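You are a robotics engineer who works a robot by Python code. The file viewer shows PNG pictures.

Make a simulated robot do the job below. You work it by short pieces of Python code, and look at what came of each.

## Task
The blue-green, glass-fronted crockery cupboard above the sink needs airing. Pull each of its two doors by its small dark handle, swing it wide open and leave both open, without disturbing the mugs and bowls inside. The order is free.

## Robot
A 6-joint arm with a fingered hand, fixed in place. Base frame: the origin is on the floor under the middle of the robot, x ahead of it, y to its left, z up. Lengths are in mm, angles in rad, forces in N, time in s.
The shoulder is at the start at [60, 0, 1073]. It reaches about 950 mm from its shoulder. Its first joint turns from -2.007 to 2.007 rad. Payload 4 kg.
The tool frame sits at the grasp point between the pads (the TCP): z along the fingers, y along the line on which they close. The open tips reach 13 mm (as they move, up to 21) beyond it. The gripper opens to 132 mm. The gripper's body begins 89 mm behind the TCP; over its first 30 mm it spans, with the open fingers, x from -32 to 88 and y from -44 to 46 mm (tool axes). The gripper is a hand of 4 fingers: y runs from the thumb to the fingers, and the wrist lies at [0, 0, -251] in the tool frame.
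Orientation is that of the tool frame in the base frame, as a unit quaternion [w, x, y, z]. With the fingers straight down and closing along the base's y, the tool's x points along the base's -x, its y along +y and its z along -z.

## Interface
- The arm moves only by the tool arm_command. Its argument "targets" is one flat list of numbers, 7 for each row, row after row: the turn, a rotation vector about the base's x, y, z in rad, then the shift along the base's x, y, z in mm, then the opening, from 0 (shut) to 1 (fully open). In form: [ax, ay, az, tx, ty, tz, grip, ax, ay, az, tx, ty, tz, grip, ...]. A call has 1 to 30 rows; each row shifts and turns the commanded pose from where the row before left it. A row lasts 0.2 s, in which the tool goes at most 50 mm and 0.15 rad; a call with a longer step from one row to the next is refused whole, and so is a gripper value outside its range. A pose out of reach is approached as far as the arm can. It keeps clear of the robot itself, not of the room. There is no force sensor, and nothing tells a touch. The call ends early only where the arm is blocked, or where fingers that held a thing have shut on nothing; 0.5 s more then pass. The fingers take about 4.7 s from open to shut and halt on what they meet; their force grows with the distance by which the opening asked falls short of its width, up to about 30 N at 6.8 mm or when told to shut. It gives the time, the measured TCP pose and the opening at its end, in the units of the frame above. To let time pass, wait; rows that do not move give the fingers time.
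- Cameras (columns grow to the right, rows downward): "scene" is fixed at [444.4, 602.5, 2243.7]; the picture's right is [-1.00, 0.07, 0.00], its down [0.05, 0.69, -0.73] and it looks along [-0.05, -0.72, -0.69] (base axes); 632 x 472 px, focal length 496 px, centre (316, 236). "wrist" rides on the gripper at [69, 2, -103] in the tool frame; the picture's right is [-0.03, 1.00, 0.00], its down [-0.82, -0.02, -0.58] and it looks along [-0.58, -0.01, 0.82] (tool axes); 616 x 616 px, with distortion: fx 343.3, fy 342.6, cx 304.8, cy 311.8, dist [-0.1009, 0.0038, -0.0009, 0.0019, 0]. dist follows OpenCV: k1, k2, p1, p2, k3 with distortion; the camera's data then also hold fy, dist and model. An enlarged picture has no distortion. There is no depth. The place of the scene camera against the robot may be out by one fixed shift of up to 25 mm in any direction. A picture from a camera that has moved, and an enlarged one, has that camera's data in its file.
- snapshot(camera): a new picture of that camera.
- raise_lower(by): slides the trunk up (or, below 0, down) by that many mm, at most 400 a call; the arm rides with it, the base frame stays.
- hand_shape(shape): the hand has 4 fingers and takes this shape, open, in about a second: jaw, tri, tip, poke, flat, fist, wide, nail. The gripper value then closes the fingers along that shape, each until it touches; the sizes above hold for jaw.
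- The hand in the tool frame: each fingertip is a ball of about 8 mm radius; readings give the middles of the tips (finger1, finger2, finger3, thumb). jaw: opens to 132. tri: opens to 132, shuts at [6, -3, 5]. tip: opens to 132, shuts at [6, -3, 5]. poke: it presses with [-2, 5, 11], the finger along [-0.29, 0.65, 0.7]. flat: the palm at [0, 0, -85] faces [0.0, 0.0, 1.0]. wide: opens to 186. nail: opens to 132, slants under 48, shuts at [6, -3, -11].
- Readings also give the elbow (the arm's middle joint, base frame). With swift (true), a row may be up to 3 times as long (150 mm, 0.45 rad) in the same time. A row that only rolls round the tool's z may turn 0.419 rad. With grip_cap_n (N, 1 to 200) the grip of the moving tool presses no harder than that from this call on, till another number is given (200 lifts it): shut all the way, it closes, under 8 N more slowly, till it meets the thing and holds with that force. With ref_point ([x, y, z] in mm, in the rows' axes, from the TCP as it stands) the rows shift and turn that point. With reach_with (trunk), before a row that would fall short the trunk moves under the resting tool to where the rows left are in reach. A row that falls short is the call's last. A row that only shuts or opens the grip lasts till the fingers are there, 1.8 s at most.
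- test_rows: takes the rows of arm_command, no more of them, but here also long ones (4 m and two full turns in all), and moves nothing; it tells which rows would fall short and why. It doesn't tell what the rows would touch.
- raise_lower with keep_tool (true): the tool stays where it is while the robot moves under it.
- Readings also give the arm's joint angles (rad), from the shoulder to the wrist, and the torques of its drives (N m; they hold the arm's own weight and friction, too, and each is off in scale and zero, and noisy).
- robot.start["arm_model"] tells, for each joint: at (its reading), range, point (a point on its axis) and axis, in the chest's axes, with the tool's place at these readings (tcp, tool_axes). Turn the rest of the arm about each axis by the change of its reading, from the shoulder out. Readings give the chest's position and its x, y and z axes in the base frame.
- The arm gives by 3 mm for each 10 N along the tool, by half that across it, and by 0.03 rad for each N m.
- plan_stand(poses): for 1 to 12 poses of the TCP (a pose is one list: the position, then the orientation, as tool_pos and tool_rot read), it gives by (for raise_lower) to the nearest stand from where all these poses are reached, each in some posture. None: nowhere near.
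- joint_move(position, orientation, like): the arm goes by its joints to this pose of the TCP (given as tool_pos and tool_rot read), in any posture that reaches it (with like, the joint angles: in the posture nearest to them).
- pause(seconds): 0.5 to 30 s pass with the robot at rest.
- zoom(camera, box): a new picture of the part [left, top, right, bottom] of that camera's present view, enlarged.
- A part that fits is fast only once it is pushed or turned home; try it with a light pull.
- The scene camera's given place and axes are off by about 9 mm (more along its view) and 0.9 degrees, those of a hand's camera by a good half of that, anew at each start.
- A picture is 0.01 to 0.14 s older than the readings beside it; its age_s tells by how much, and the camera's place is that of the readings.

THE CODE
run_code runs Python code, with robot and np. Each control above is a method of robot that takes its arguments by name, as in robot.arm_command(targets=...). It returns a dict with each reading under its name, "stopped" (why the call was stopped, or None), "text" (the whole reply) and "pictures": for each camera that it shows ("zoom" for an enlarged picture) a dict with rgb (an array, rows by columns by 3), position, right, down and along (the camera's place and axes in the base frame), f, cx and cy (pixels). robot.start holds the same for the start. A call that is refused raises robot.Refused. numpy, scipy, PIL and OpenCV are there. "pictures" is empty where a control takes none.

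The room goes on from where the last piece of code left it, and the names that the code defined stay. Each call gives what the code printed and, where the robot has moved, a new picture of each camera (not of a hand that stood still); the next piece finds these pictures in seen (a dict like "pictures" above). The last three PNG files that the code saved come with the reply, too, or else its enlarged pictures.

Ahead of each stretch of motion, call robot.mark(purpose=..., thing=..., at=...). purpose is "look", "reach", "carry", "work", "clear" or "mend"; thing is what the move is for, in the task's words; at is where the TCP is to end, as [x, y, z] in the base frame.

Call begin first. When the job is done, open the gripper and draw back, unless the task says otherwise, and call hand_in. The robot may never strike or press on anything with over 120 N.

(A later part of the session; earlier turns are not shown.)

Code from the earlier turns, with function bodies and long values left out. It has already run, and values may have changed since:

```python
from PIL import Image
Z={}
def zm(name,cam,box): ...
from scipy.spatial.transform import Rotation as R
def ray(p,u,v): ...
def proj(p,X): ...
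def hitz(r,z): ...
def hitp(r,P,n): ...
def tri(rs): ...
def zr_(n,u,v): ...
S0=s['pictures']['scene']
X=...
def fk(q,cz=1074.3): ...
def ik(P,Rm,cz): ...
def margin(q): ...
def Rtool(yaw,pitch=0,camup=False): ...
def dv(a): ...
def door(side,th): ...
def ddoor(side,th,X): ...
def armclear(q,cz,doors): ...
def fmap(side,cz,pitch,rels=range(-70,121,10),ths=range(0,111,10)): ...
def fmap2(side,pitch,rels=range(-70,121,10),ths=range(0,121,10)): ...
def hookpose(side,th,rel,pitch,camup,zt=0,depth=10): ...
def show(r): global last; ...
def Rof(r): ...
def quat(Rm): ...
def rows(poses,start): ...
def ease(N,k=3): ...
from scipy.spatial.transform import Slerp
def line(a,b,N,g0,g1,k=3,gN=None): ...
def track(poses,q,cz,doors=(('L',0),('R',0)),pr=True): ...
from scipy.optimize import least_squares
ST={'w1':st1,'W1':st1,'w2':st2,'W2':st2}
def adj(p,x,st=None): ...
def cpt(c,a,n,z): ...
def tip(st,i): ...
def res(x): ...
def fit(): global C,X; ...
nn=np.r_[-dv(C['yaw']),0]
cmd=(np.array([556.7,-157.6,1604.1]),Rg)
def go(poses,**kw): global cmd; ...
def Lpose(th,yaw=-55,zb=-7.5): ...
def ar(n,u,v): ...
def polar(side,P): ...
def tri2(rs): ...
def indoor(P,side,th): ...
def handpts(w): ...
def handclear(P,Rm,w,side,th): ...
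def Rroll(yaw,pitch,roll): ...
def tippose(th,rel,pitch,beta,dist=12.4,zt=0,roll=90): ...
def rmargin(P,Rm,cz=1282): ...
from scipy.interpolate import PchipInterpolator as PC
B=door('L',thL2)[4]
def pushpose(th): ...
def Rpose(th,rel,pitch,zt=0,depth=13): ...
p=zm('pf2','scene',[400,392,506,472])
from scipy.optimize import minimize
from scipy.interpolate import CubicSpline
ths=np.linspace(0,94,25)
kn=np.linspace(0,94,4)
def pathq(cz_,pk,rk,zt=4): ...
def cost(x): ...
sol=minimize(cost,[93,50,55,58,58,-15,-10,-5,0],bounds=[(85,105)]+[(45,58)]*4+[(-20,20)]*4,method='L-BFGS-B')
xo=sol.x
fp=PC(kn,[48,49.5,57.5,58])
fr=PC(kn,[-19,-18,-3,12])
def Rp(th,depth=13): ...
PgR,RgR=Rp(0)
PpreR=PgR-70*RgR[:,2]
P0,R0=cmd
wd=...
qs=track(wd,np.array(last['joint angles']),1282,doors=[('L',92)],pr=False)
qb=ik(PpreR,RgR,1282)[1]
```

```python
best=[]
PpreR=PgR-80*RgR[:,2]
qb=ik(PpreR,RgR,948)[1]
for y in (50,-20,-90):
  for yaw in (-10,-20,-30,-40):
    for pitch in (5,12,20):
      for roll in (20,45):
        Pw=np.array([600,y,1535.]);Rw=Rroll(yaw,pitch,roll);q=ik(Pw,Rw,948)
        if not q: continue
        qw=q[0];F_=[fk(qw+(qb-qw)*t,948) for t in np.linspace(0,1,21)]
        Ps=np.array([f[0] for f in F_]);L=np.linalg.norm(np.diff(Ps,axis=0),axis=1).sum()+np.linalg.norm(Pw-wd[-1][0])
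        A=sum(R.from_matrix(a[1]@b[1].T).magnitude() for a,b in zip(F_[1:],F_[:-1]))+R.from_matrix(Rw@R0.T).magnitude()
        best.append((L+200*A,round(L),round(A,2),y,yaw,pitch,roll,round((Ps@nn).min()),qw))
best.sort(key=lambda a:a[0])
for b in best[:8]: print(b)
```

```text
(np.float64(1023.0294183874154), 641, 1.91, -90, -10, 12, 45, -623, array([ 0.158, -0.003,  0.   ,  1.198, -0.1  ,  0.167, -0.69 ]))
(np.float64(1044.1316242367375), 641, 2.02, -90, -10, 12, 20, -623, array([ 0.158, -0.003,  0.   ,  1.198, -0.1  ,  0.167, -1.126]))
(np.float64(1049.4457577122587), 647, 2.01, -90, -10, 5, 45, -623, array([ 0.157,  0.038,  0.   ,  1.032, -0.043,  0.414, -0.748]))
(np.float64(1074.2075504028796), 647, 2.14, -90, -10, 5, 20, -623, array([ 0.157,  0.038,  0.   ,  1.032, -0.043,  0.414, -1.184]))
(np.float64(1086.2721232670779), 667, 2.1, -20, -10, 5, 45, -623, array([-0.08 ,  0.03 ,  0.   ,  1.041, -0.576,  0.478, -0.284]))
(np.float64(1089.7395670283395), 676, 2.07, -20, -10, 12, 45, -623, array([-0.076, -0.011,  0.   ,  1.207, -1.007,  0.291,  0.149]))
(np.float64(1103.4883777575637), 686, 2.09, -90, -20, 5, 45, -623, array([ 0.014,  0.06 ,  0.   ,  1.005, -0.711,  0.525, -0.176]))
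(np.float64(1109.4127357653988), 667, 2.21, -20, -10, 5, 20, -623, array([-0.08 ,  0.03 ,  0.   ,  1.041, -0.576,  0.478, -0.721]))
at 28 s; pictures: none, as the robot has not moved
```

```python
Pw=np.array([590,0,1538.]);Rw=Rroll(-17,8,45)
K=np.array([P0,P0-15*R0[:,2]+2*R0[:,0],P0-34*R0[:,2]+2*R0[:,0],P0-62*R0[:,2]-5*R0[:,0],[625,345,1552],[595,200,1545],Pw]);
sk=np.r_[0,np.cumsum(np.linalg.norm(np.diff(K,axis=0),axis=1))];fP=PC(sk,K)
v=np.r_[5,11,18,26,33,[39]*9,32,22,11];ss=np.cumsum(v)/v.sum()*sk[-1];sl=Slerp([0,1],R.from_matrix([R0,Rw]))
away=[(fP(a),sl(np.clip((a-35)/(sk[-1]-35),0,1)).as_matrix(),float(np.clip((a-60)/160,0,1))*0.16) for a in ss]
qs=track(away,np.array(last['joint angles']),1282,doors=[('L',92),('R',0)])
print([handclear(P,Rm,g*132,'L',92).round(1).min() for P,Rm,g in away])
for c_ in (1282,1200,1100,1000,948): print(c_,ik(Pw,Rw,c_)[0])
qw=ik(Pw,Rw,948)[0]
for t in np.linspace(0,1,11):
    P,Rm,_=fk(qw+(qb-qw)*t,948);print(P.round(),round(P@nn),handclear(P,Rm,21,'R',0).round())
print(robot.test_rows(targets=rows(away,cmd))['text'])
```

```text
0 [ 729.  365. 1582.] [-0.791  0.958  0.     0.668 -1.963  1.234  1.762] dq 0.01 m 0.63 clear 39
1 [ 721.  370. 1579.] [-0.806  0.943  0.     0.711 -1.969  1.258  1.783] dq 0.04 m 0.68 clear 48
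2 [ 706.  376. 1573.] [-0.829  0.916  0.     0.786 -1.977  1.299  1.82 ] dq 0.08 m 0.71 clear 63
3 [ 683.  380. 1565.] [-0.861  0.857  0.     0.932 -1.983  1.351  1.852] dq 0.15 m 0.66 clear 82
4 [ 654.  373. 1558.] [-0.89   0.765  0.     1.132 -1.985  1.406  1.887] dq 0.20 m 0.60 clear 101
5 [ 626.  348. 1552.] [-0.9    0.649  0.     1.367 -1.989  1.444  1.929] dq 0.23 m 0.56 clear 115
6 [ 615.  319. 1550.] [-0.884  0.564  0.     1.524 -1.998  1.443  1.937] dq 0.16 m 0.56 clear 121
7 [ 605.  283. 1548.] [-0.853  0.476  0.     1.675 -2.017  1.427  1.943] dq 0.15 m 0.58 clear 130
8 [ 599.  244. 1547.] [-0.807  0.392  0.     1.811 -2.046  1.398  1.943] dq 0.14 m 0.61 clear 144
9 [ 595.  206. 1545.] [-0.75   0.318  0.     1.922 -2.084  1.357  1.934] dq 0.11 m 0.63 clear 162
10 [ 594.  170. 1544.] [-0.685  0.254  0.     2.011 -2.129  1.308  1.918] dq 0.09 m 0.56 clear 183
11 [ 592.  134. 1542.] [-0.61   0.195  0.     2.086 -2.182  1.252  1.9  ] dq 0.08 m 0.48 clear 206
12 [ 591.   98. 1541.] [-0.525  0.14   0.     2.149 -2.247  1.187  1.883] dq 0.09 m 0.42 clear 232
13 [ 591.   61. 1540.] [-0.429  0.092  0.     2.199 -2.323  1.116  1.87 ] dq 0.10 m 0.37 clear 258
14 [ 590.   31. 1539.] [-0.341  0.059  0.     2.229 -2.396  1.053  1.866] dq 0.09 m 0.34 clear 280
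15 [ 590.   10. 1538.] [-0.277  0.039  0.     2.245 -2.453  1.008  1.867] dq 0.06 m 0.32 clear 294
16 [ 590.    0. 1538.] [-0.244  0.031  0.     2.251 -2.483  0.985  1.869] dq 0.03 m 0.31 clear 301
[np.float64(1.7), np.float64(3.3), np.float64(6.5), np.float64(21.8), np.float64(37.2), np.float64(50.8), np.float64(54.5), np.float64(73.0), np.float64(96.6), np.float64(124.0), np.float64(149.2), np.float64(174.4), np.float64(199.4), np.float64(223.8), np.float64(243.8), np.float64(257.5), np.float64(264.4)]
1282 [-0.244  0.031  0.     2.251 -2.483  0.985  1.869]
1200 [-0.244 -0.065  0.     2.056 -2.319  0.77   1.614]
1100 [-0.244 -0.098  0.     1.755 -1.964  0.585  1.164]
1000 [-0.244 -0.044  0.     1.359 -1.415  0.542  0.521]
948 [-0.244  0.029  0.     1.083 -1.113  0.605  0.162]
[ 590.   -0. 1538.] -418 [290. 264. 264.]
[ 617.    2. 1525.] -435 [279. 257. 257.]
[ 639.   -1. 1516.] -453 [267. 248. 248.]
[ 656.  -10. 1511.] -472 [252. 233. 233.]
[ 669.  -26. 1510.] -492 [230. 213. 213.]
[ 677.  -50. 1512.] -515 [205. 187. 187.]
[ 679.  -82. 1517.] -538 [176. 157. 157.]
[ 674. -121. 1523.] -562 [141. 123. 123.]
[ 661. -166. 1529.] -586 [107.  86.  86.]
[ 640. -217. 1534.] -606 [72. 46. 46.]
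[ 610. -270. 1535.] -623 [56. 33. 33.]
rows 17 max turn 0.066 max step 39.3
every row is in reach
fingertips at the last pose, as now bent (base frame): [[600.0, 15.0, 1531.0], [588.0, -9.0, 1556.0], [587.0, -18.0, 1546.0], [599.0, 5.0, 1522.0]]
at 28 s; pictures: scene, wrist
```

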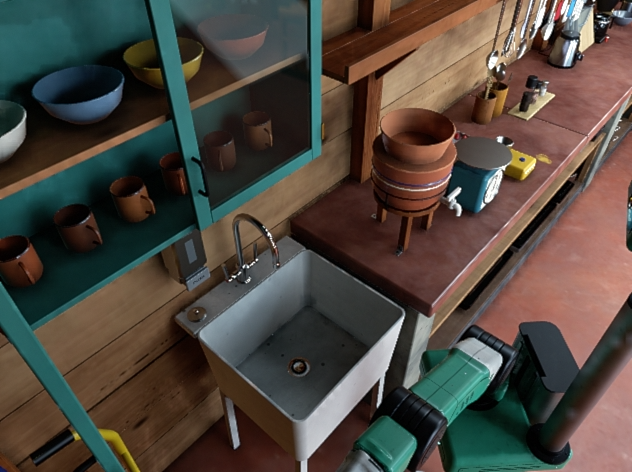

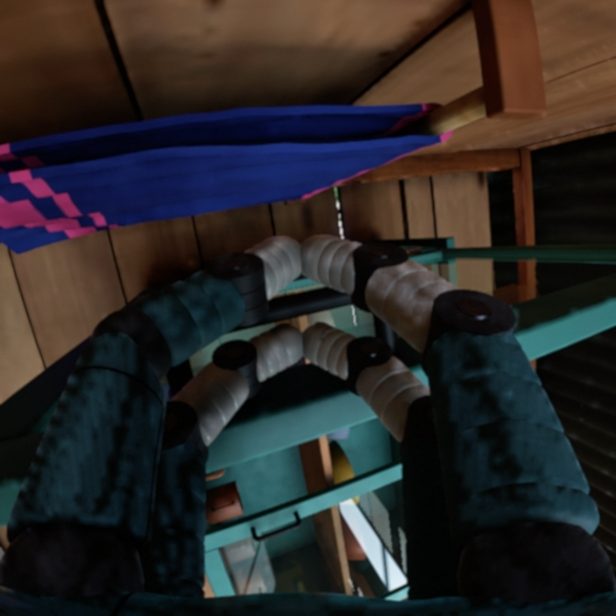

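```python
Pw=np.array([603,-50,1538.]);Rw=Rroll(-22,12,45)
K=np.array([P0,P0-15*R0[:,2]+2*R0[:,0],P0-34*R0[:,2]+2*R0[:,0],P0-62*R0[:,2]-3*R0[:,0],[625,348,1552],[605,220,1545],Pw]);
sk=np.r_[0,np.cumsum(np.linalg.norm(np.diff(K,axis=0),axis=1))];fP=PC(sk,K)
v=np.r_[5,11,17,23,29,35,[42]*9,34,23,11];ss=np.cumsum(v)/v.sum()*sk[-1];sl=Slerp([0,1],R.from_matrix([R0,Rw]))
away=[(fP(a),sl(np.clip((a-35)/(sk[-1]-35),0,1)).as_matrix(),float(np.clip((a-60)/160,0,1))*0.16) for a in ss]
qs=track(away,np.array(last['joint angles']),1282,pr=False);mm=min(margin(q) for q in qs);print(mm,qs[-1])
cl=[float(handclear(P,Rm,g*132,'L',92).round(1).min()) for P,Rm,g in away];print(cl)
for c_ in (1282,1200,1100,1000,948): print(c_,ik(Pw,Rw,c_)[0])
if mm>0.2 and min(cl)>1:
    robot.mark(purpose='clear',thing='left cupboard door',at=[float(v) for v in Pw])
    r=go(away)
    zm('s9','scene',[0,322,200,472])
```

```text
0.30035115101869136 [-0.133  0.098  0.     2.236 -2.562  1.081  1.94 ]
[1.7, 3.3, 6.0, 19.8, 35.1, 52.4, 50.6, 63.7, 88.5, 115.8, 142.0, 165.9, 191.9, 219.4, 245.1, 266.0, 280.1, 287.0]
1282 [-0.133  0.098  0.     2.236 -2.562  1.081  1.94 ]
1200 [-0.133 -0.008  0.     2.055 -2.442  0.849  1.731]
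1100 [-0.133 -0.056  0.     1.768 -2.165  0.622  1.361]
1000 [-0.133 -0.016  0.     1.39  -1.648  0.506  0.756]
948 [-0.133  0.046  0.     1.129 -1.297  0.526  0.353]
rows 18 max turn 0.063 max step 42.6
stopped None
clock 32.4
tool_pos [603.1, -51.9, 1539.5]
tool_rot [0.761, 0.349, 0.525, 0.154]
opening 22.2
fingertips [[18.1, 19.6, 5.2], [-18.1, 17.7, 4.3], [-17.6, -19.6, 5.1], [17.3, -19.1, 5.7]]
joint angles [-0.131, 0.093, 0.0, 2.236, -2.562, 1.073, 1.937]
joint torques [0.09, -10.37, -1.26, -7.13, -0.26, 1.15, -0.18]
chest position [0.0, -1.2, 1281.6]
trunk travel left (down, up) [-989.0, 1.0]
cmd [ 603.  -50. 1538.] err [ 0.1 -1.9  1.5] [ 0.002  0.002 -0.003]
s9 1559.7 994.3 -270.6 (472, 632, 3)
at 32 s; pictures: scene, wrist, s9.png
```

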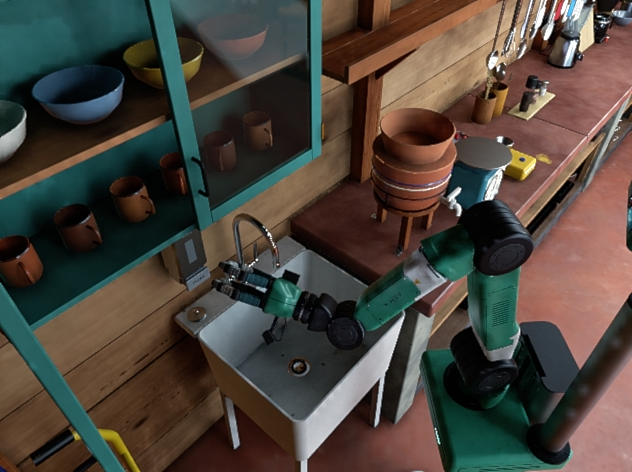

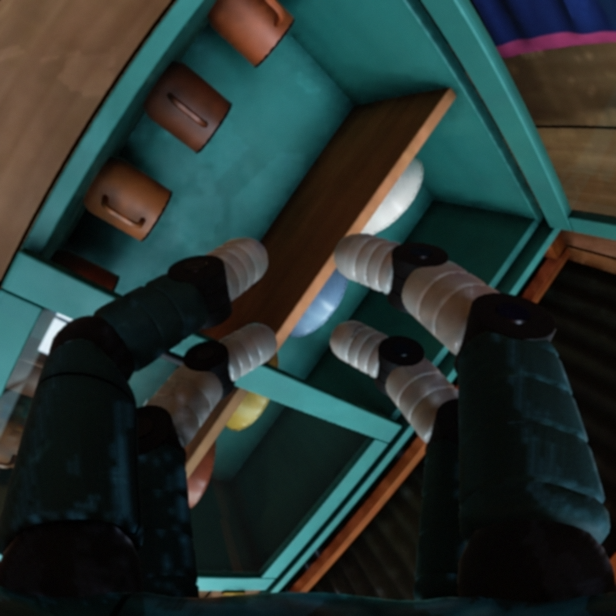

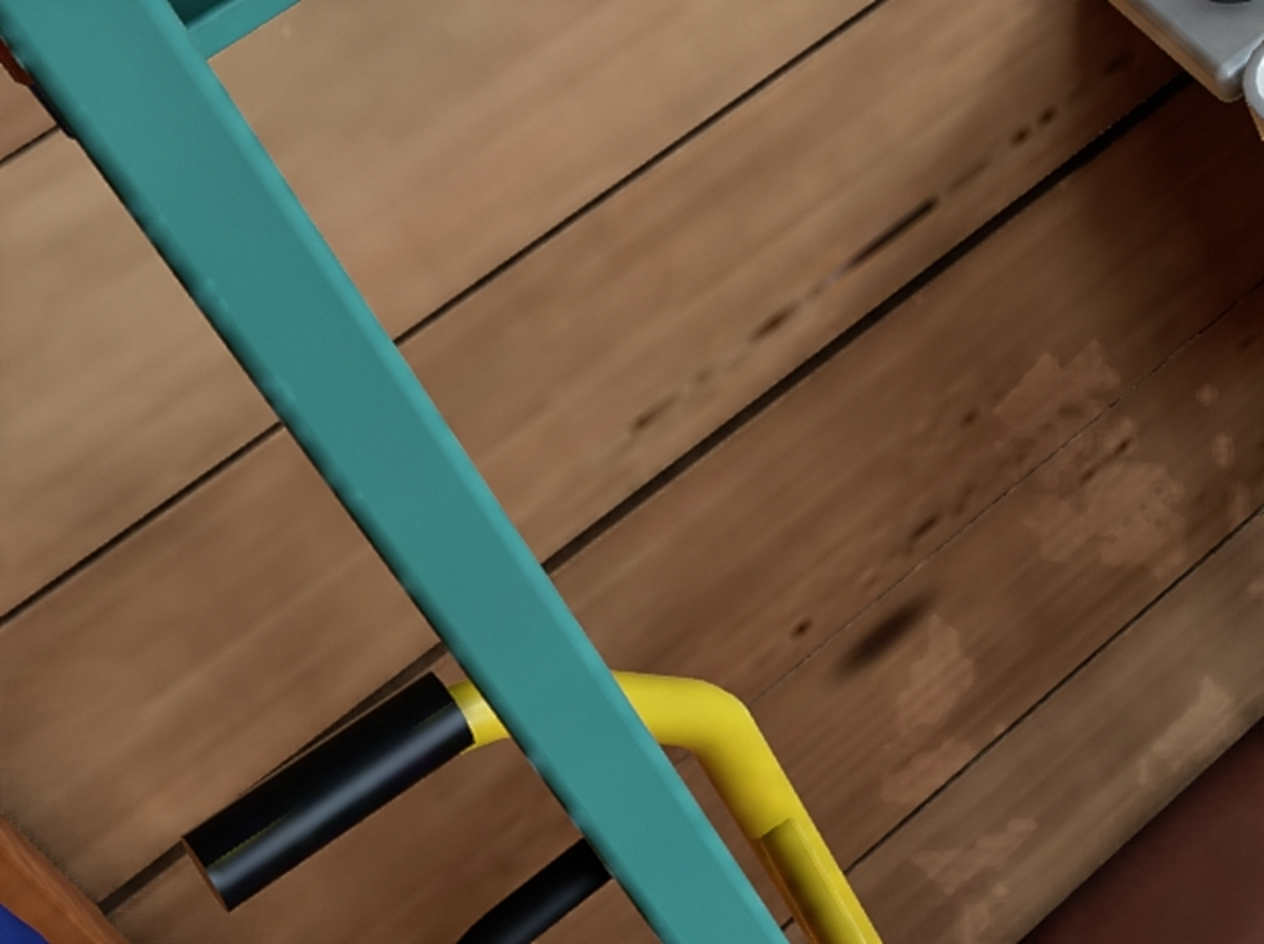

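```python
robot.mark(purpose='reach',thing='handle of the right cupboard door',at=[float(v) for v in PpreR])
r=robot.raise_lower(by=-334,keep_tool=True);show(r)
cz=r['chest position'][2];qw=np.array(r['joint angles']);qb=ik(PpreR,RgR,cz)[1];print(qb)
for t in np.linspace(0,1,11):
    P,Rm,_=fk(qw+(qb-qw)*t,cz);print(P.round(),round(P@nn),handclear(P,Rm,21,'R',0).round())
```

```text
stopped None
clock 38.0
tool_pos [603.4, -52.0, 1539.4]
tool_rot [0.761, 0.349, 0.525, 0.154]
opening 22.2
fingertips [[18.1, 19.6, 5.2], [-18.1, 17.7, 4.3], [-17.6, -19.6, 5.1], [17.3, -19.1, 5.7]]
joint angles [-0.131, 0.047, 0.0, 1.121, -1.279, 0.527, 0.335]
joint torques [-0.45, -9.16, -1.31, -7.31, -0.59, -0.25, -0.1]
chest position [0.2, -0.6, 949.1]
trunk travel left (down, up) [-655.0, 335.0]
[ 0.458  0.282  0.     1.298 -0.007 -0.847 -1.56 ]
[ 602.  -51. 1540.] -462 [240. 215. 215.]
[ 628.  -46. 1522.] -478 [231. 209. 209.]
[ 649.  -46. 1509.] -492 [222. 204. 204.]
[ 664.  -50. 1502.] -506 [212. 197. 197.]
[ 675.  -61. 1500.] -521 [198. 183. 183.]
[ 680.  -78. 1503.] -537 [179. 163. 163.]
[ 680. -103. 1509.] -554 [156. 138. 138.]
[ 674. -136. 1517.] -573 [127. 110. 110.]
[ 660. -175. 1525.] -591 [99. 78. 78.]
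[ 639. -221. 1532.] -609 [69. 43. 43.]
[ 610. -270. 1535.] -623 [56. 33. 33.]
at 38 s; pictures: scene, wrist
```

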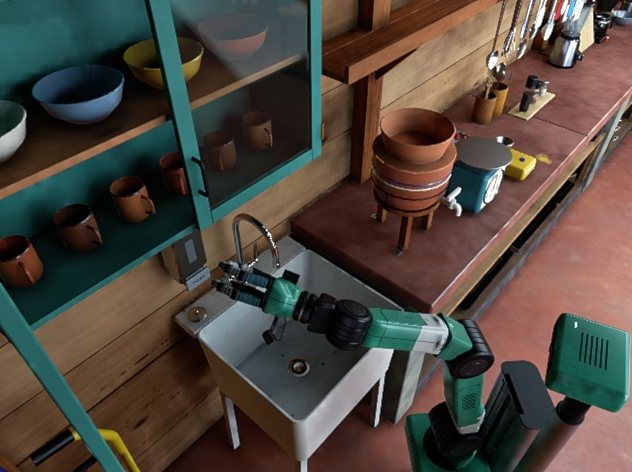

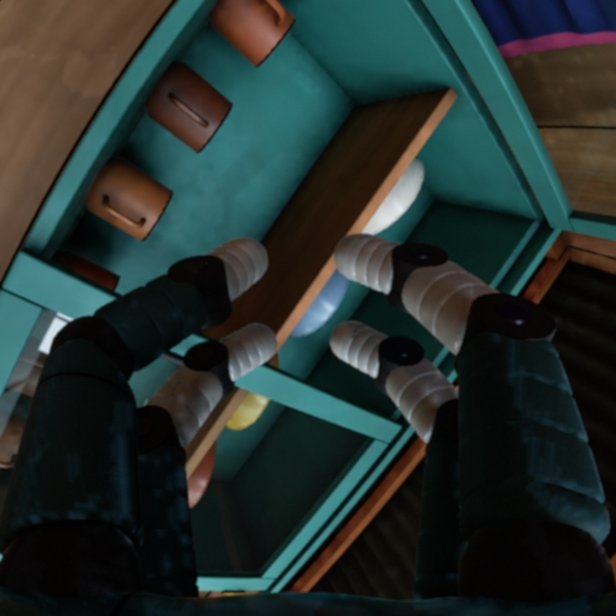

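```python
PpreR=PgR-90*RgR[:,2];qb=ik(PpreR,RgR,cz)[1]
robot.mark(purpose='reach',thing='handle of the right cupboard door',at=[float(v) for v in PgR])
r=robot.joint_move(position=[float(v) for v in PpreR],orientation=quat(RgR),like=[float(v) for v in qb]);show(r)
cmd=(PpreR,RgR);print('err',np.array(r['tool_pos'])-cmd[0],R.from_matrix(Rof(r)@cmd[1].T).as_rotvec(),qb)
st10=last;ST['w10']=st10
zm('w10','wrist',[170,0,440,270]);zm('s10','scene',[160,140,320,260])
B=door('R',0)[4];print('bar in wrist',[proj(adj(Z['w10'],X,st10),B+[0,0,z])*2 for z in(-25,0,25)])
print('tips in scene',[proj(adj(Z['s10'],X),tip(st10,i))*2 for i in range(4)])
```

```text
Traceback (most recent call last):
  File "code39", line 3, in <module>
    r=robot.joint_move(position=[float(v) for v in PpreR],orientation=quat(RgR),like=[float(v) for v in qb]);show(r)
Refused: it found no way there; nothing moved
at 38 s; pictures: scene, wrist
```

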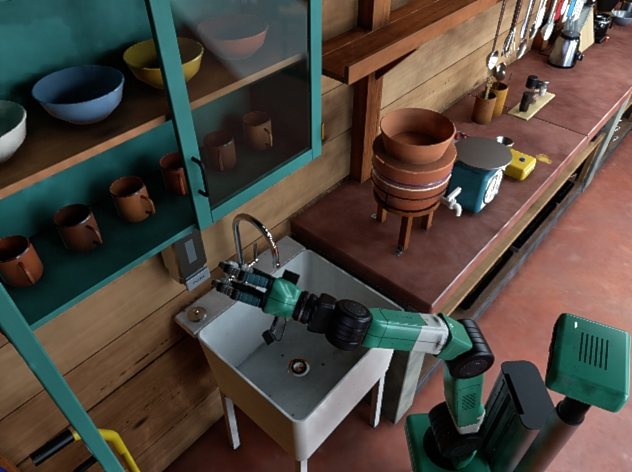

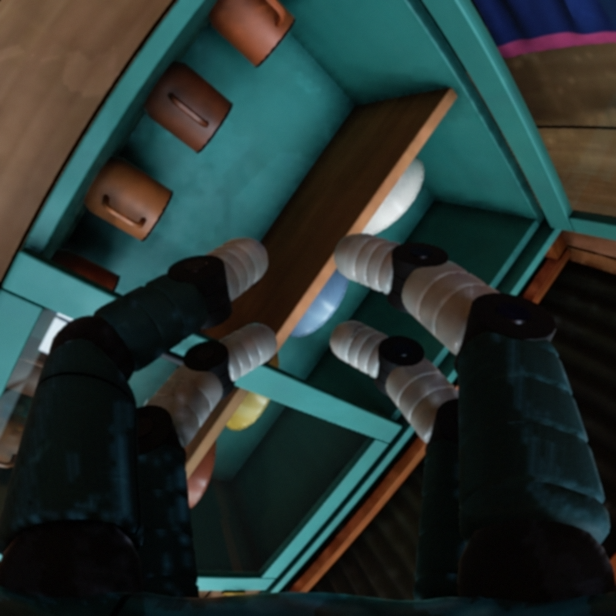

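```python
cmd=(np.array([603.2,-51.3,1539.0]),Rw)
PpreR=PgR-60*RgR[:,2];qb=ik(PpreR,RgR,cz)[1];qa=ik(cmd[0],cmd[1],cz)[0];print(qa,qb)
def flip(N,k=3):
    out=[];q=qa.copy();ctrl=PgR-150*RgR[:,2]+[0,0,45]
    for t in ease(N,k):
        Pt=(1-t)**2*cmd[0]+2*t*(1-t)*ctrl+t*t*PpreR;q[4:]=qa[4:]+(qb-qa)[4:]*t
        def f(x): qq=q.copy();qq[[0,1,3]]=x;return fk(qq,cz)[0]-Pt
        q[[0,1,3]]=least_squares(f,q[[0,1,3]]).x
        out.append((Pt,fk(q,cz)[1],0.16));print(Pt.round(),q,handclear(Pt,out[-1][1],22,'R',0).round())
    out[-1]=(PpreR,RgR,0.16)
    return out
fl=flip(17)
sw=[(PgR,RgR,0.16)]+[Rp(th)+(0.16,) for th in np.linspace(0,94,13)[1:]]
print(robot.test_rows(targets=rows(fl,cmd))['text'])
r=robot.test_rows(targets=rows(fl+sw,cmd));print({k:v for k,v in r.items() if k!='pictures'})
```

```text
[-0.129  0.046  0.     1.129 -1.294  0.522  0.352] [ 0.458  0.328  0.     1.178 -0.007 -0.773 -1.56 ]
[ 602.  -60. 1539.] [-0.099  0.038  0.     1.14  -1.265  0.493  0.31 ] [231. 206. 206.]
[ 599.  -77. 1538.] [-0.041  0.024  0.     1.158 -1.208  0.436  0.225] [218. 191. 191.]
[ 595. -101. 1537.] [ 0.044  0.01   0.     1.183 -1.122  0.349  0.097] [199. 170. 170.]
[ 593. -124. 1536.] [ 0.125  0.002  0.     1.205 -1.037  0.263 -0.03 ] [182. 151. 151.]
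[ 591. -145. 1535.] [ 0.201  0.001  0.     1.224 -0.951  0.177 -0.158] [167. 134. 135.]
[ 590. -164. 1535.] [ 0.27   0.006  0.     1.241 -0.865  0.09  -0.285] [153. 119. 120.]
[ 589. -182. 1535.] [ 0.33   0.016  0.     1.257 -0.779  0.004 -0.413] [139. 106. 107.]
[ 590. -199. 1536.] [ 0.382  0.031  0.     1.27  -0.694 -0.082 -0.54 ] [125.  92.  92.]
[ 591. -214. 1536.] [ 0.425  0.05   0.     1.281 -0.608 -0.169 -0.668] [113.  79.  79.]
[ 593. -227. 1537.] [ 0.457  0.074  0.     1.289 -0.522 -0.255 -0.795] [101.  67.  67.]
[ 596. -239. 1539.] [ 0.48   0.102  0.     1.293 -0.436 -0.341 -0.923] [89. 56. 56.]
[ 600. -249. 1540.] [ 0.493  0.135  0.     1.291 -0.35  -0.428 -1.05 ] [79. 47. 47.]
[ 604. -258. 1542.] [ 0.497  0.173  0.     1.282 -0.265 -0.514 -1.177] [69. 39. 39.]
[ 609. -266. 1544.] [ 0.492  0.217  0.     1.262 -0.179 -0.6   -1.305] [59. 32. 32.]
[ 615. -271. 1547.] [ 0.479  0.268  0.     1.23  -0.093 -0.687 -1.432] [51. 26. 26.]
[ 620. -274. 1549.] [ 0.466  0.307  0.     1.198 -0.036 -0.744 -1.517] [45. 22. 22.]
[ 622. -276. 1550.] [ 0.458  0.328  0.     1.178 -0.007 -0.773 -1.56 ] [43. 20. 21.]
rows 17 max turn 0.094 max step 24.4
every row is in reach
fingertips at the last pose, as now bent (base frame): [[645.0, -265.0, 1541.0], [621.0, -255.0, 1565.0], [605.0, -288.0, 1565.0], [629.0, -299.0, 1541.0]]
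rows 30 max turn 0.136 max step 60.0
{'stopped': None, 'text': 'every row is in reach\nfingertips at the last pose, as now bent (base frame): [[39.0, -338.0, 1586.0], [15.0, -357.0, 1605.0], [37.0, -387.0, 1605.0], [62.0, -368.0, 1586.0]]', 'every row is in reach': '', 'fingertips at the last pose, as now bent (base frame)': [[39.0, -338.0, 1586.0], [15.0, -357.0, 1605.0], [37.0, -387.0, 1605.0], [62.0, -368.0, 1586.0]]}
at 38 s; pictures: scene, wrist
```

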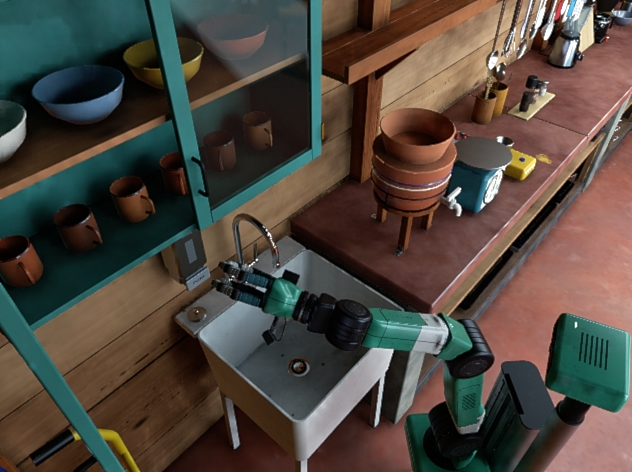

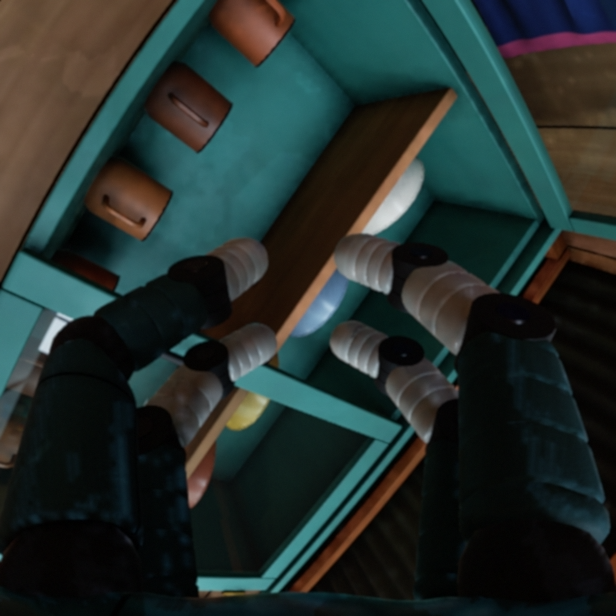

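```python
robot.mark(purpose='reach',thing='handle of the right cupboard door',at=[float(v) for v in PgR])
r=go(fl);print(qb)
st10=last;ST['w10']=st10
zm('w10','wrist',[170,50,440,320]);zm('s10','scene',[160,140,320,260])
B=door('R',0)[4];print('bar in wrist',[proj(adj(Z['w10'],X,st10),B+[0,0,z])*2 for z in(-25,0,25)])
print('tips in scene',[proj(adj(Z['s10'],X),tip(st10,i))*2 for i in range(4)])
```

```text
rows 17 max turn 0.094 max step 24.4
stopped None
clock 41.9
tool_pos [621.2, -274.7, 1549.3]
tool_rot [0.909, 0.08, 0.351, -0.209]
opening 22.2
fingertips [[18.1, 19.6, 5.2], [-18.1, 17.7, 4.3], [-17.6, -19.6, 5.1], [17.3, -19.1, 5.7]]
joint angles [0.456, 0.325, 0.0, 1.18, -0.005, -0.766, -1.564]
joint torques [-0.62, -15.4, -1.45, -7.33, 0.03, -0.53, -0.13]
chest position [0.0, -0.6, 949.2]
trunk travel left (down, up) [-655.0, 335.0]
cmd [ 622.12  -275.653 1549.511] err [-0.92   0.953 -0.211] [ 0.     0.004 -0.001]
[ 0.458  0.328  0.     1.178 -0.007 -0.773 -1.56 ]
w10 716.1 309.4 598.4 (616, 616, 3)
s10 1949.6 614.9 377.6 (472, 632, 3)
bar in wrist [array([586.695, 741.526]), array([593.925, 839.917]), array([599.242, 912.272])]
tips in scene [array([426.329, 499.264]), array([503.102, 453.39 ]), array([567.853, 375.404]), array([497.176, 418.237])]
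at 42 s; pictures: scene, wrist, w10.png, s10.png
```

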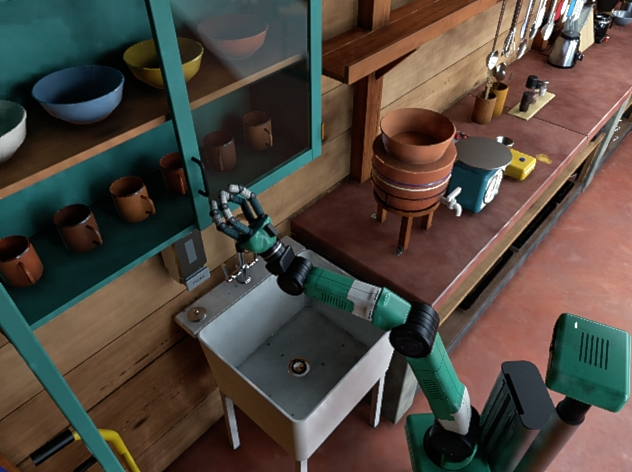

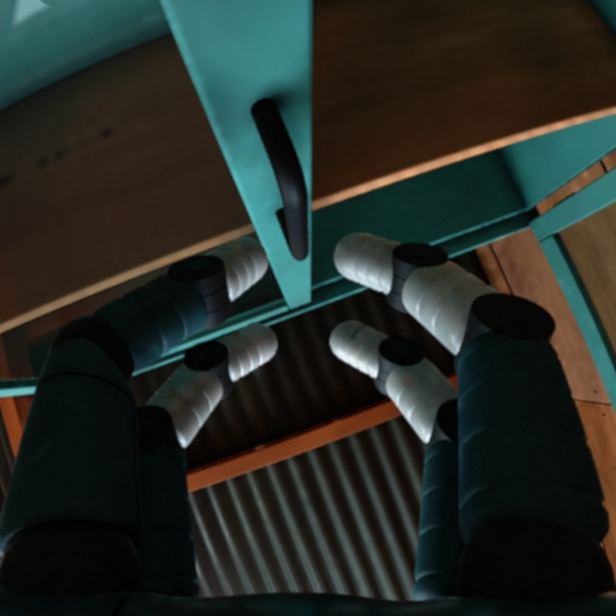

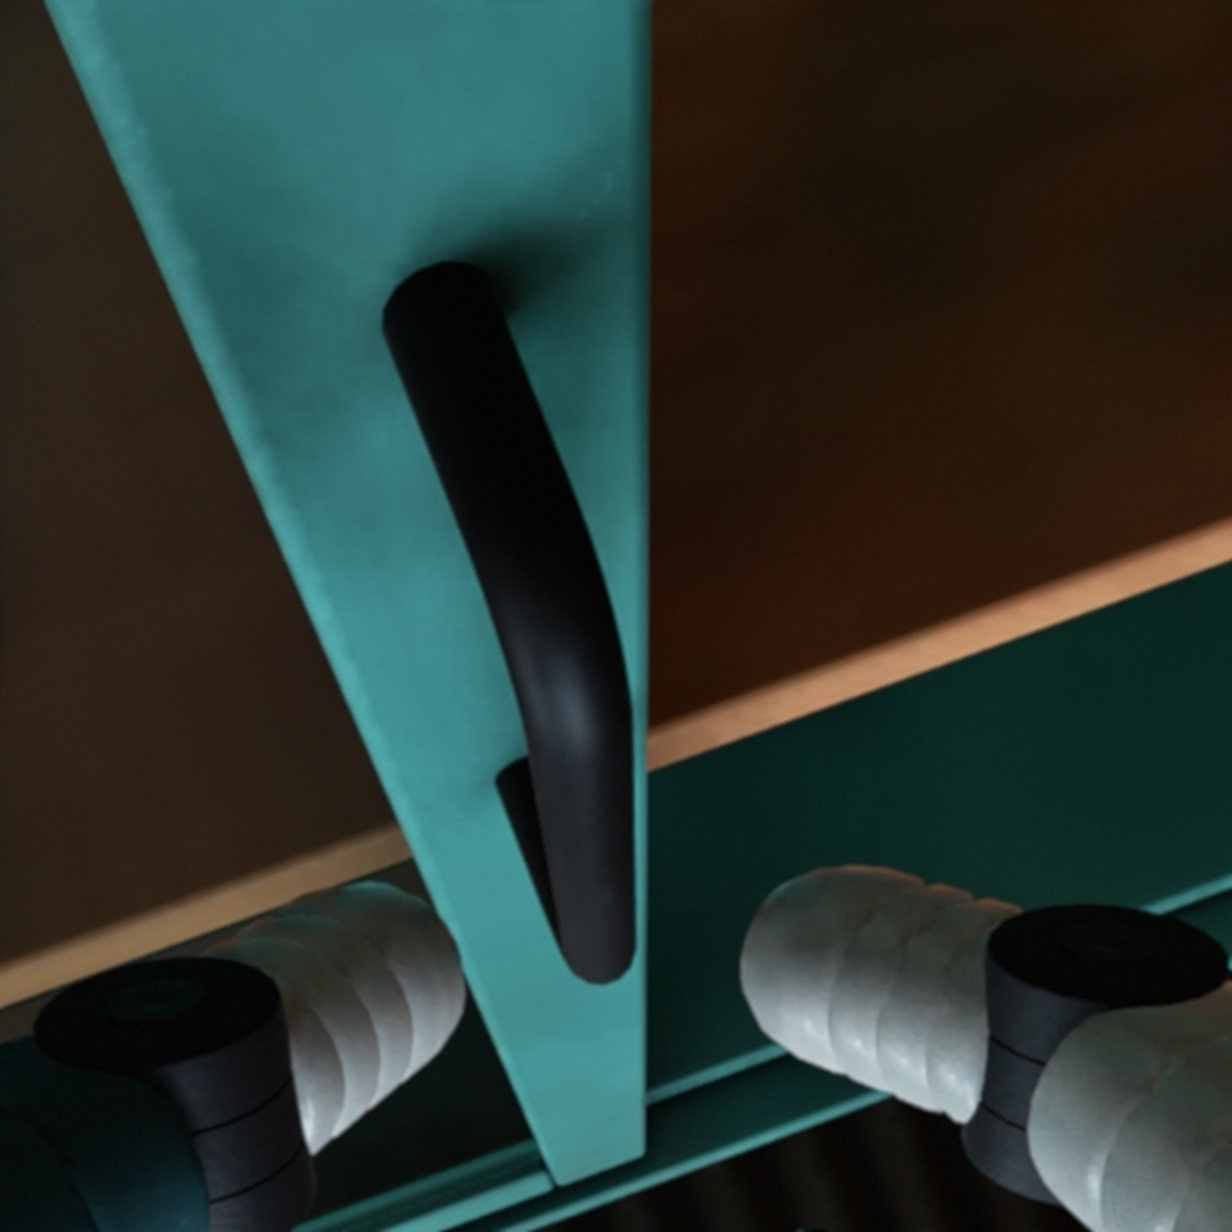

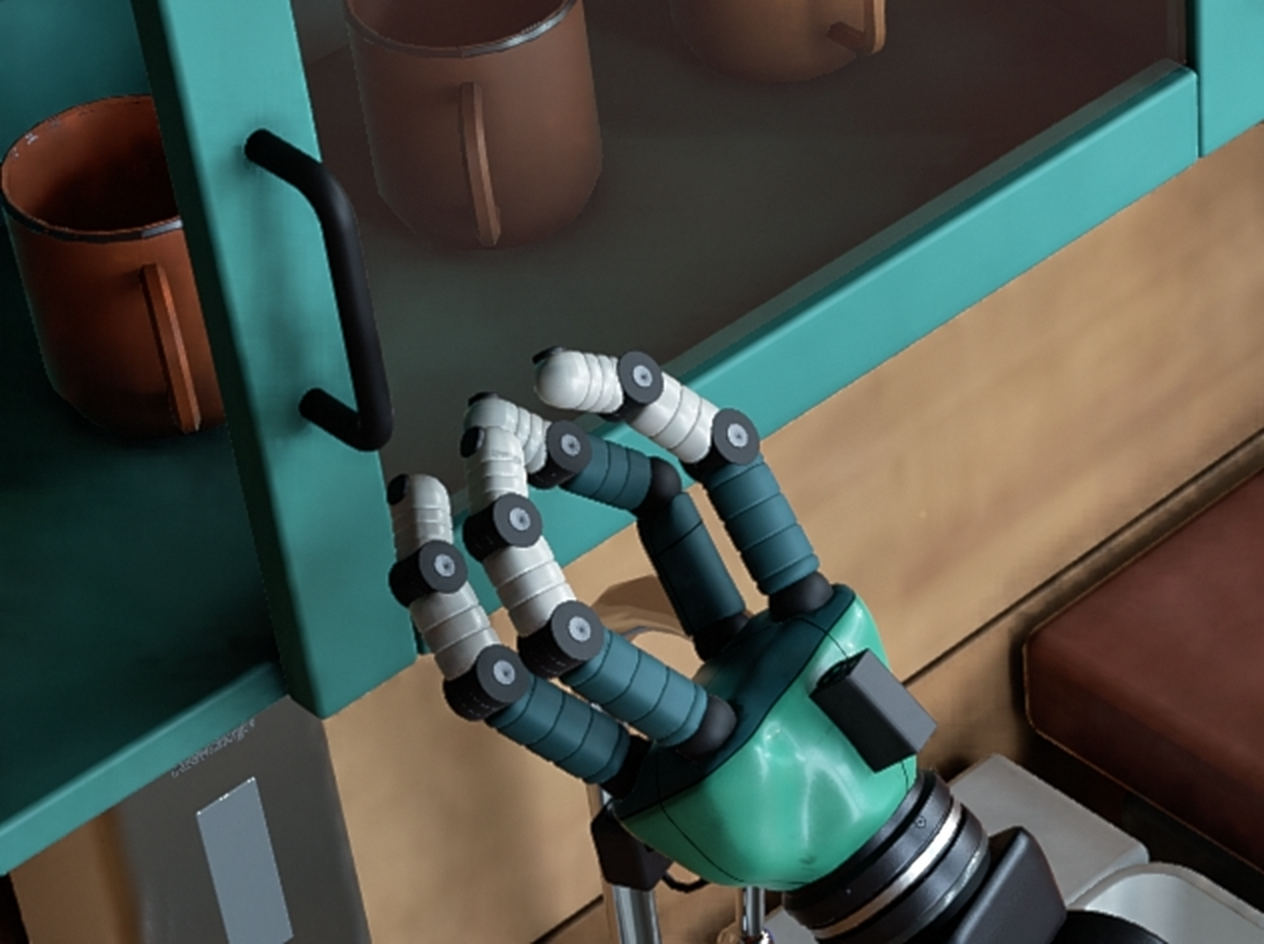

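```python
PgR,RgR=Rp(0,depth=12.5)
poses=line(cmd,(PgR,RgR),5,0.16,0.13,k=2,gN=3)+[(PgR,RgR,0.0)]
robot.mark(purpose='reach',thing='handle of the right cupboard door',at=[float(v) for v in PgR])
r=go(poses);st11=last;ST['w11']=st11
zm('w11','wrist',[150,120,460,430]);zm('s11','scene',[160,130,280,220])
```

```text
rows 6 max turn 0.000 max step 14.9
stopped None
clock 44.4
tool_pos [658.3, -293.3, 1594.3]
tool_rot [0.909, 0.08, 0.352, -0.208]
opening 0.0
fingertips [[18.1, 4.4, 5.3], [-18.6, 5.3, 5.1], [-17.5, -5.2, 4.7], [17.6, -4.5, 5.1]]
joint angles [0.457, 0.529, 0.0, 0.679, -0.01, -0.469, -1.555]
joint torques [-0.64, -17.79, -1.26, -7.11, -0.07, -0.57, -0.12]
chest position [0.0, -0.8, 949.2]
trunk travel left (down, up) [-655.0, 335.0]
cmd [ 657.816 -292.909 1594.1  ] err [ 0.484 -0.391  0.2  ] [0.002 0.006 0.001]
w11 643.8 308.9 383.7 (616, 616, 3)
s11 2599.5 819.5 555.9 (472, 632, 3)
at 44 s; pictures: scene, wrist, w11.png, s11.png
```

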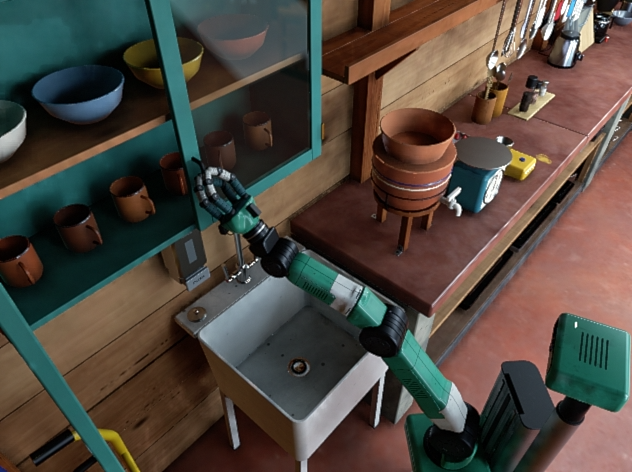

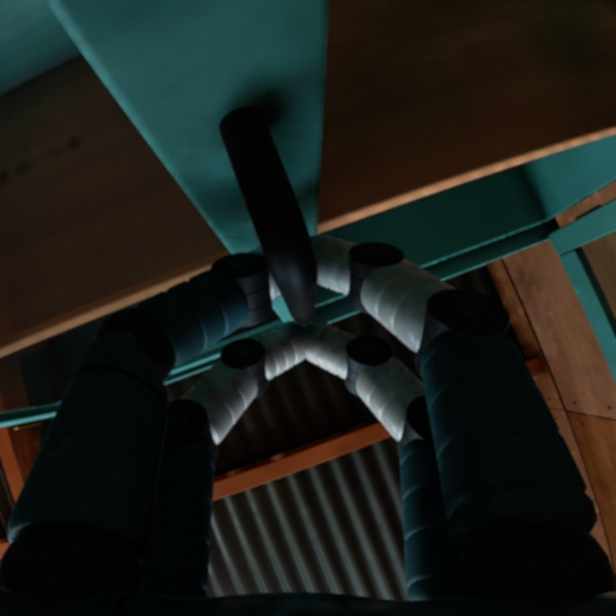

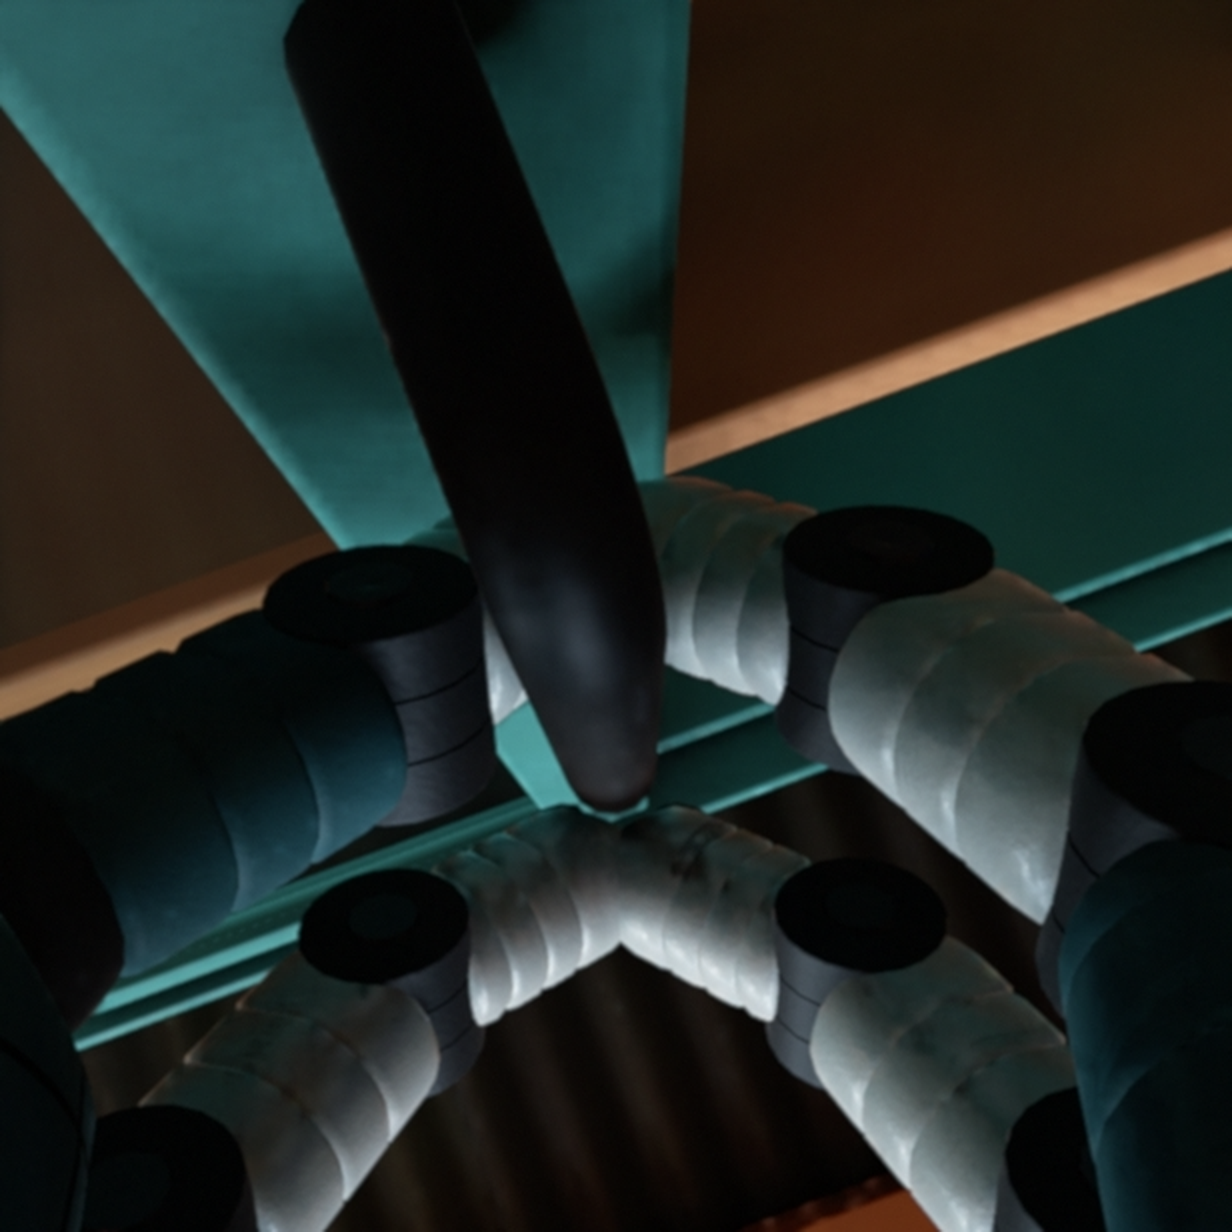

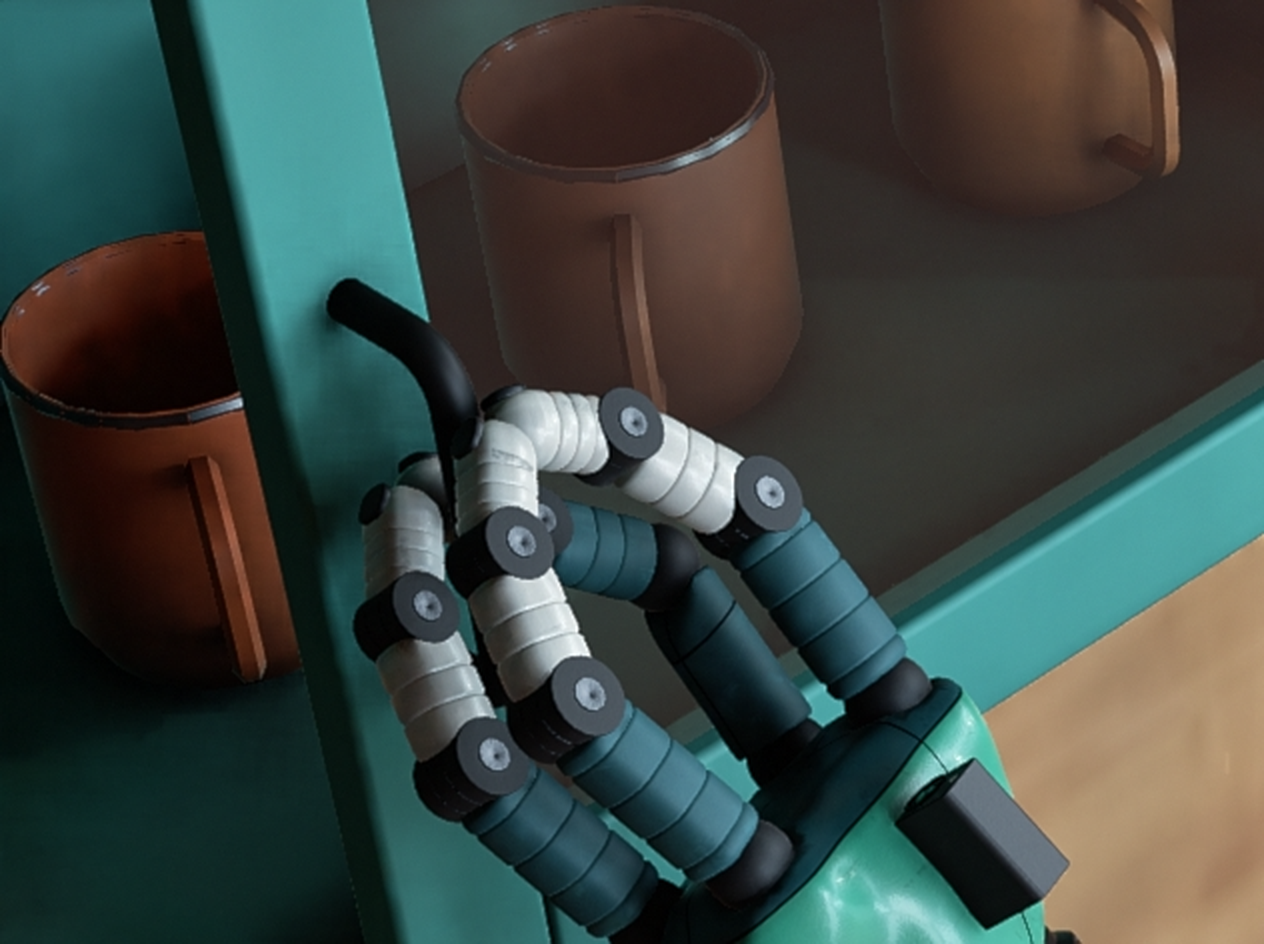

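```python
v=np.r_[.2,.45,.7,.9,[1]*19,np.linspace(1,0,9)[1:-1]];ts=np.cumsum(v)/v.sum()
poses=[Rp(93*t)+(0.,) for t in ts]
t=robot.test_rows(targets=rows(poses,cmd))['text'];print(t)
if 'every row is in reach' in t:
    robot.mark(purpose='work',thing='right cupboard door, by its handle',at=[float(v) for v in poses[-1][0]])
    r=go(poses);st12=last;ST['w12']=st12
    zm('w12','wrist',[150,120,460,430]);b=proj(adj(S0,X),door('R',93)[4]);print(b);zm('s12','scene',[int(b[0]-100),int(b[1]-40),int(b[0]+60),int(b[1]+80)])
```

```text
rows 30 max turn 0.064 max step 28.2
every row is in reach
fingertips at the last pose, as now bent (base frame): [[52.0, -343.0, 1586.0], [27.0, -360.0, 1605.0], [34.0, -369.0, 1605.0], [58.0, -351.0, 1586.0]]
rows 30 max turn 0.064 max step 28.2
stopped None
clock 51.0
tool_pos [40.5, -358.4, 1589.7]
tool_rot [0.913, -0.085, 0.261, 0.303]
opening 0.0
fingertips [[18.1, 4.4, 5.3], [-18.0, 6.9, 5.4], [-17.8, -6.1, 4.2], [19.3, -6.5, 4.9]]
joint angles [1.852, 0.328, 0.0, 1.126, -0.346, -1.894, 0.883]
joint torques [-1.06, -13.7, -1.22, -6.07, 0.33, 0.78, -0.2]
chest position [0.0, -0.7, 949.2]
trunk travel left (down, up) [-655.0, 335.0]
cmd [  40.747 -358.334 1591.07 ] err [-0.247 -0.066 -1.37 ] [ 0.004 -0.    -0.   ]
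w12 643.8 308.9 383.7 (616, 616, 3)
[472.92  156.173]
s12 1949.6 -218.9 472.0 (472, 632, 3)
at 51 s; pictures: scene, wrist, w12.png, s12.png
```

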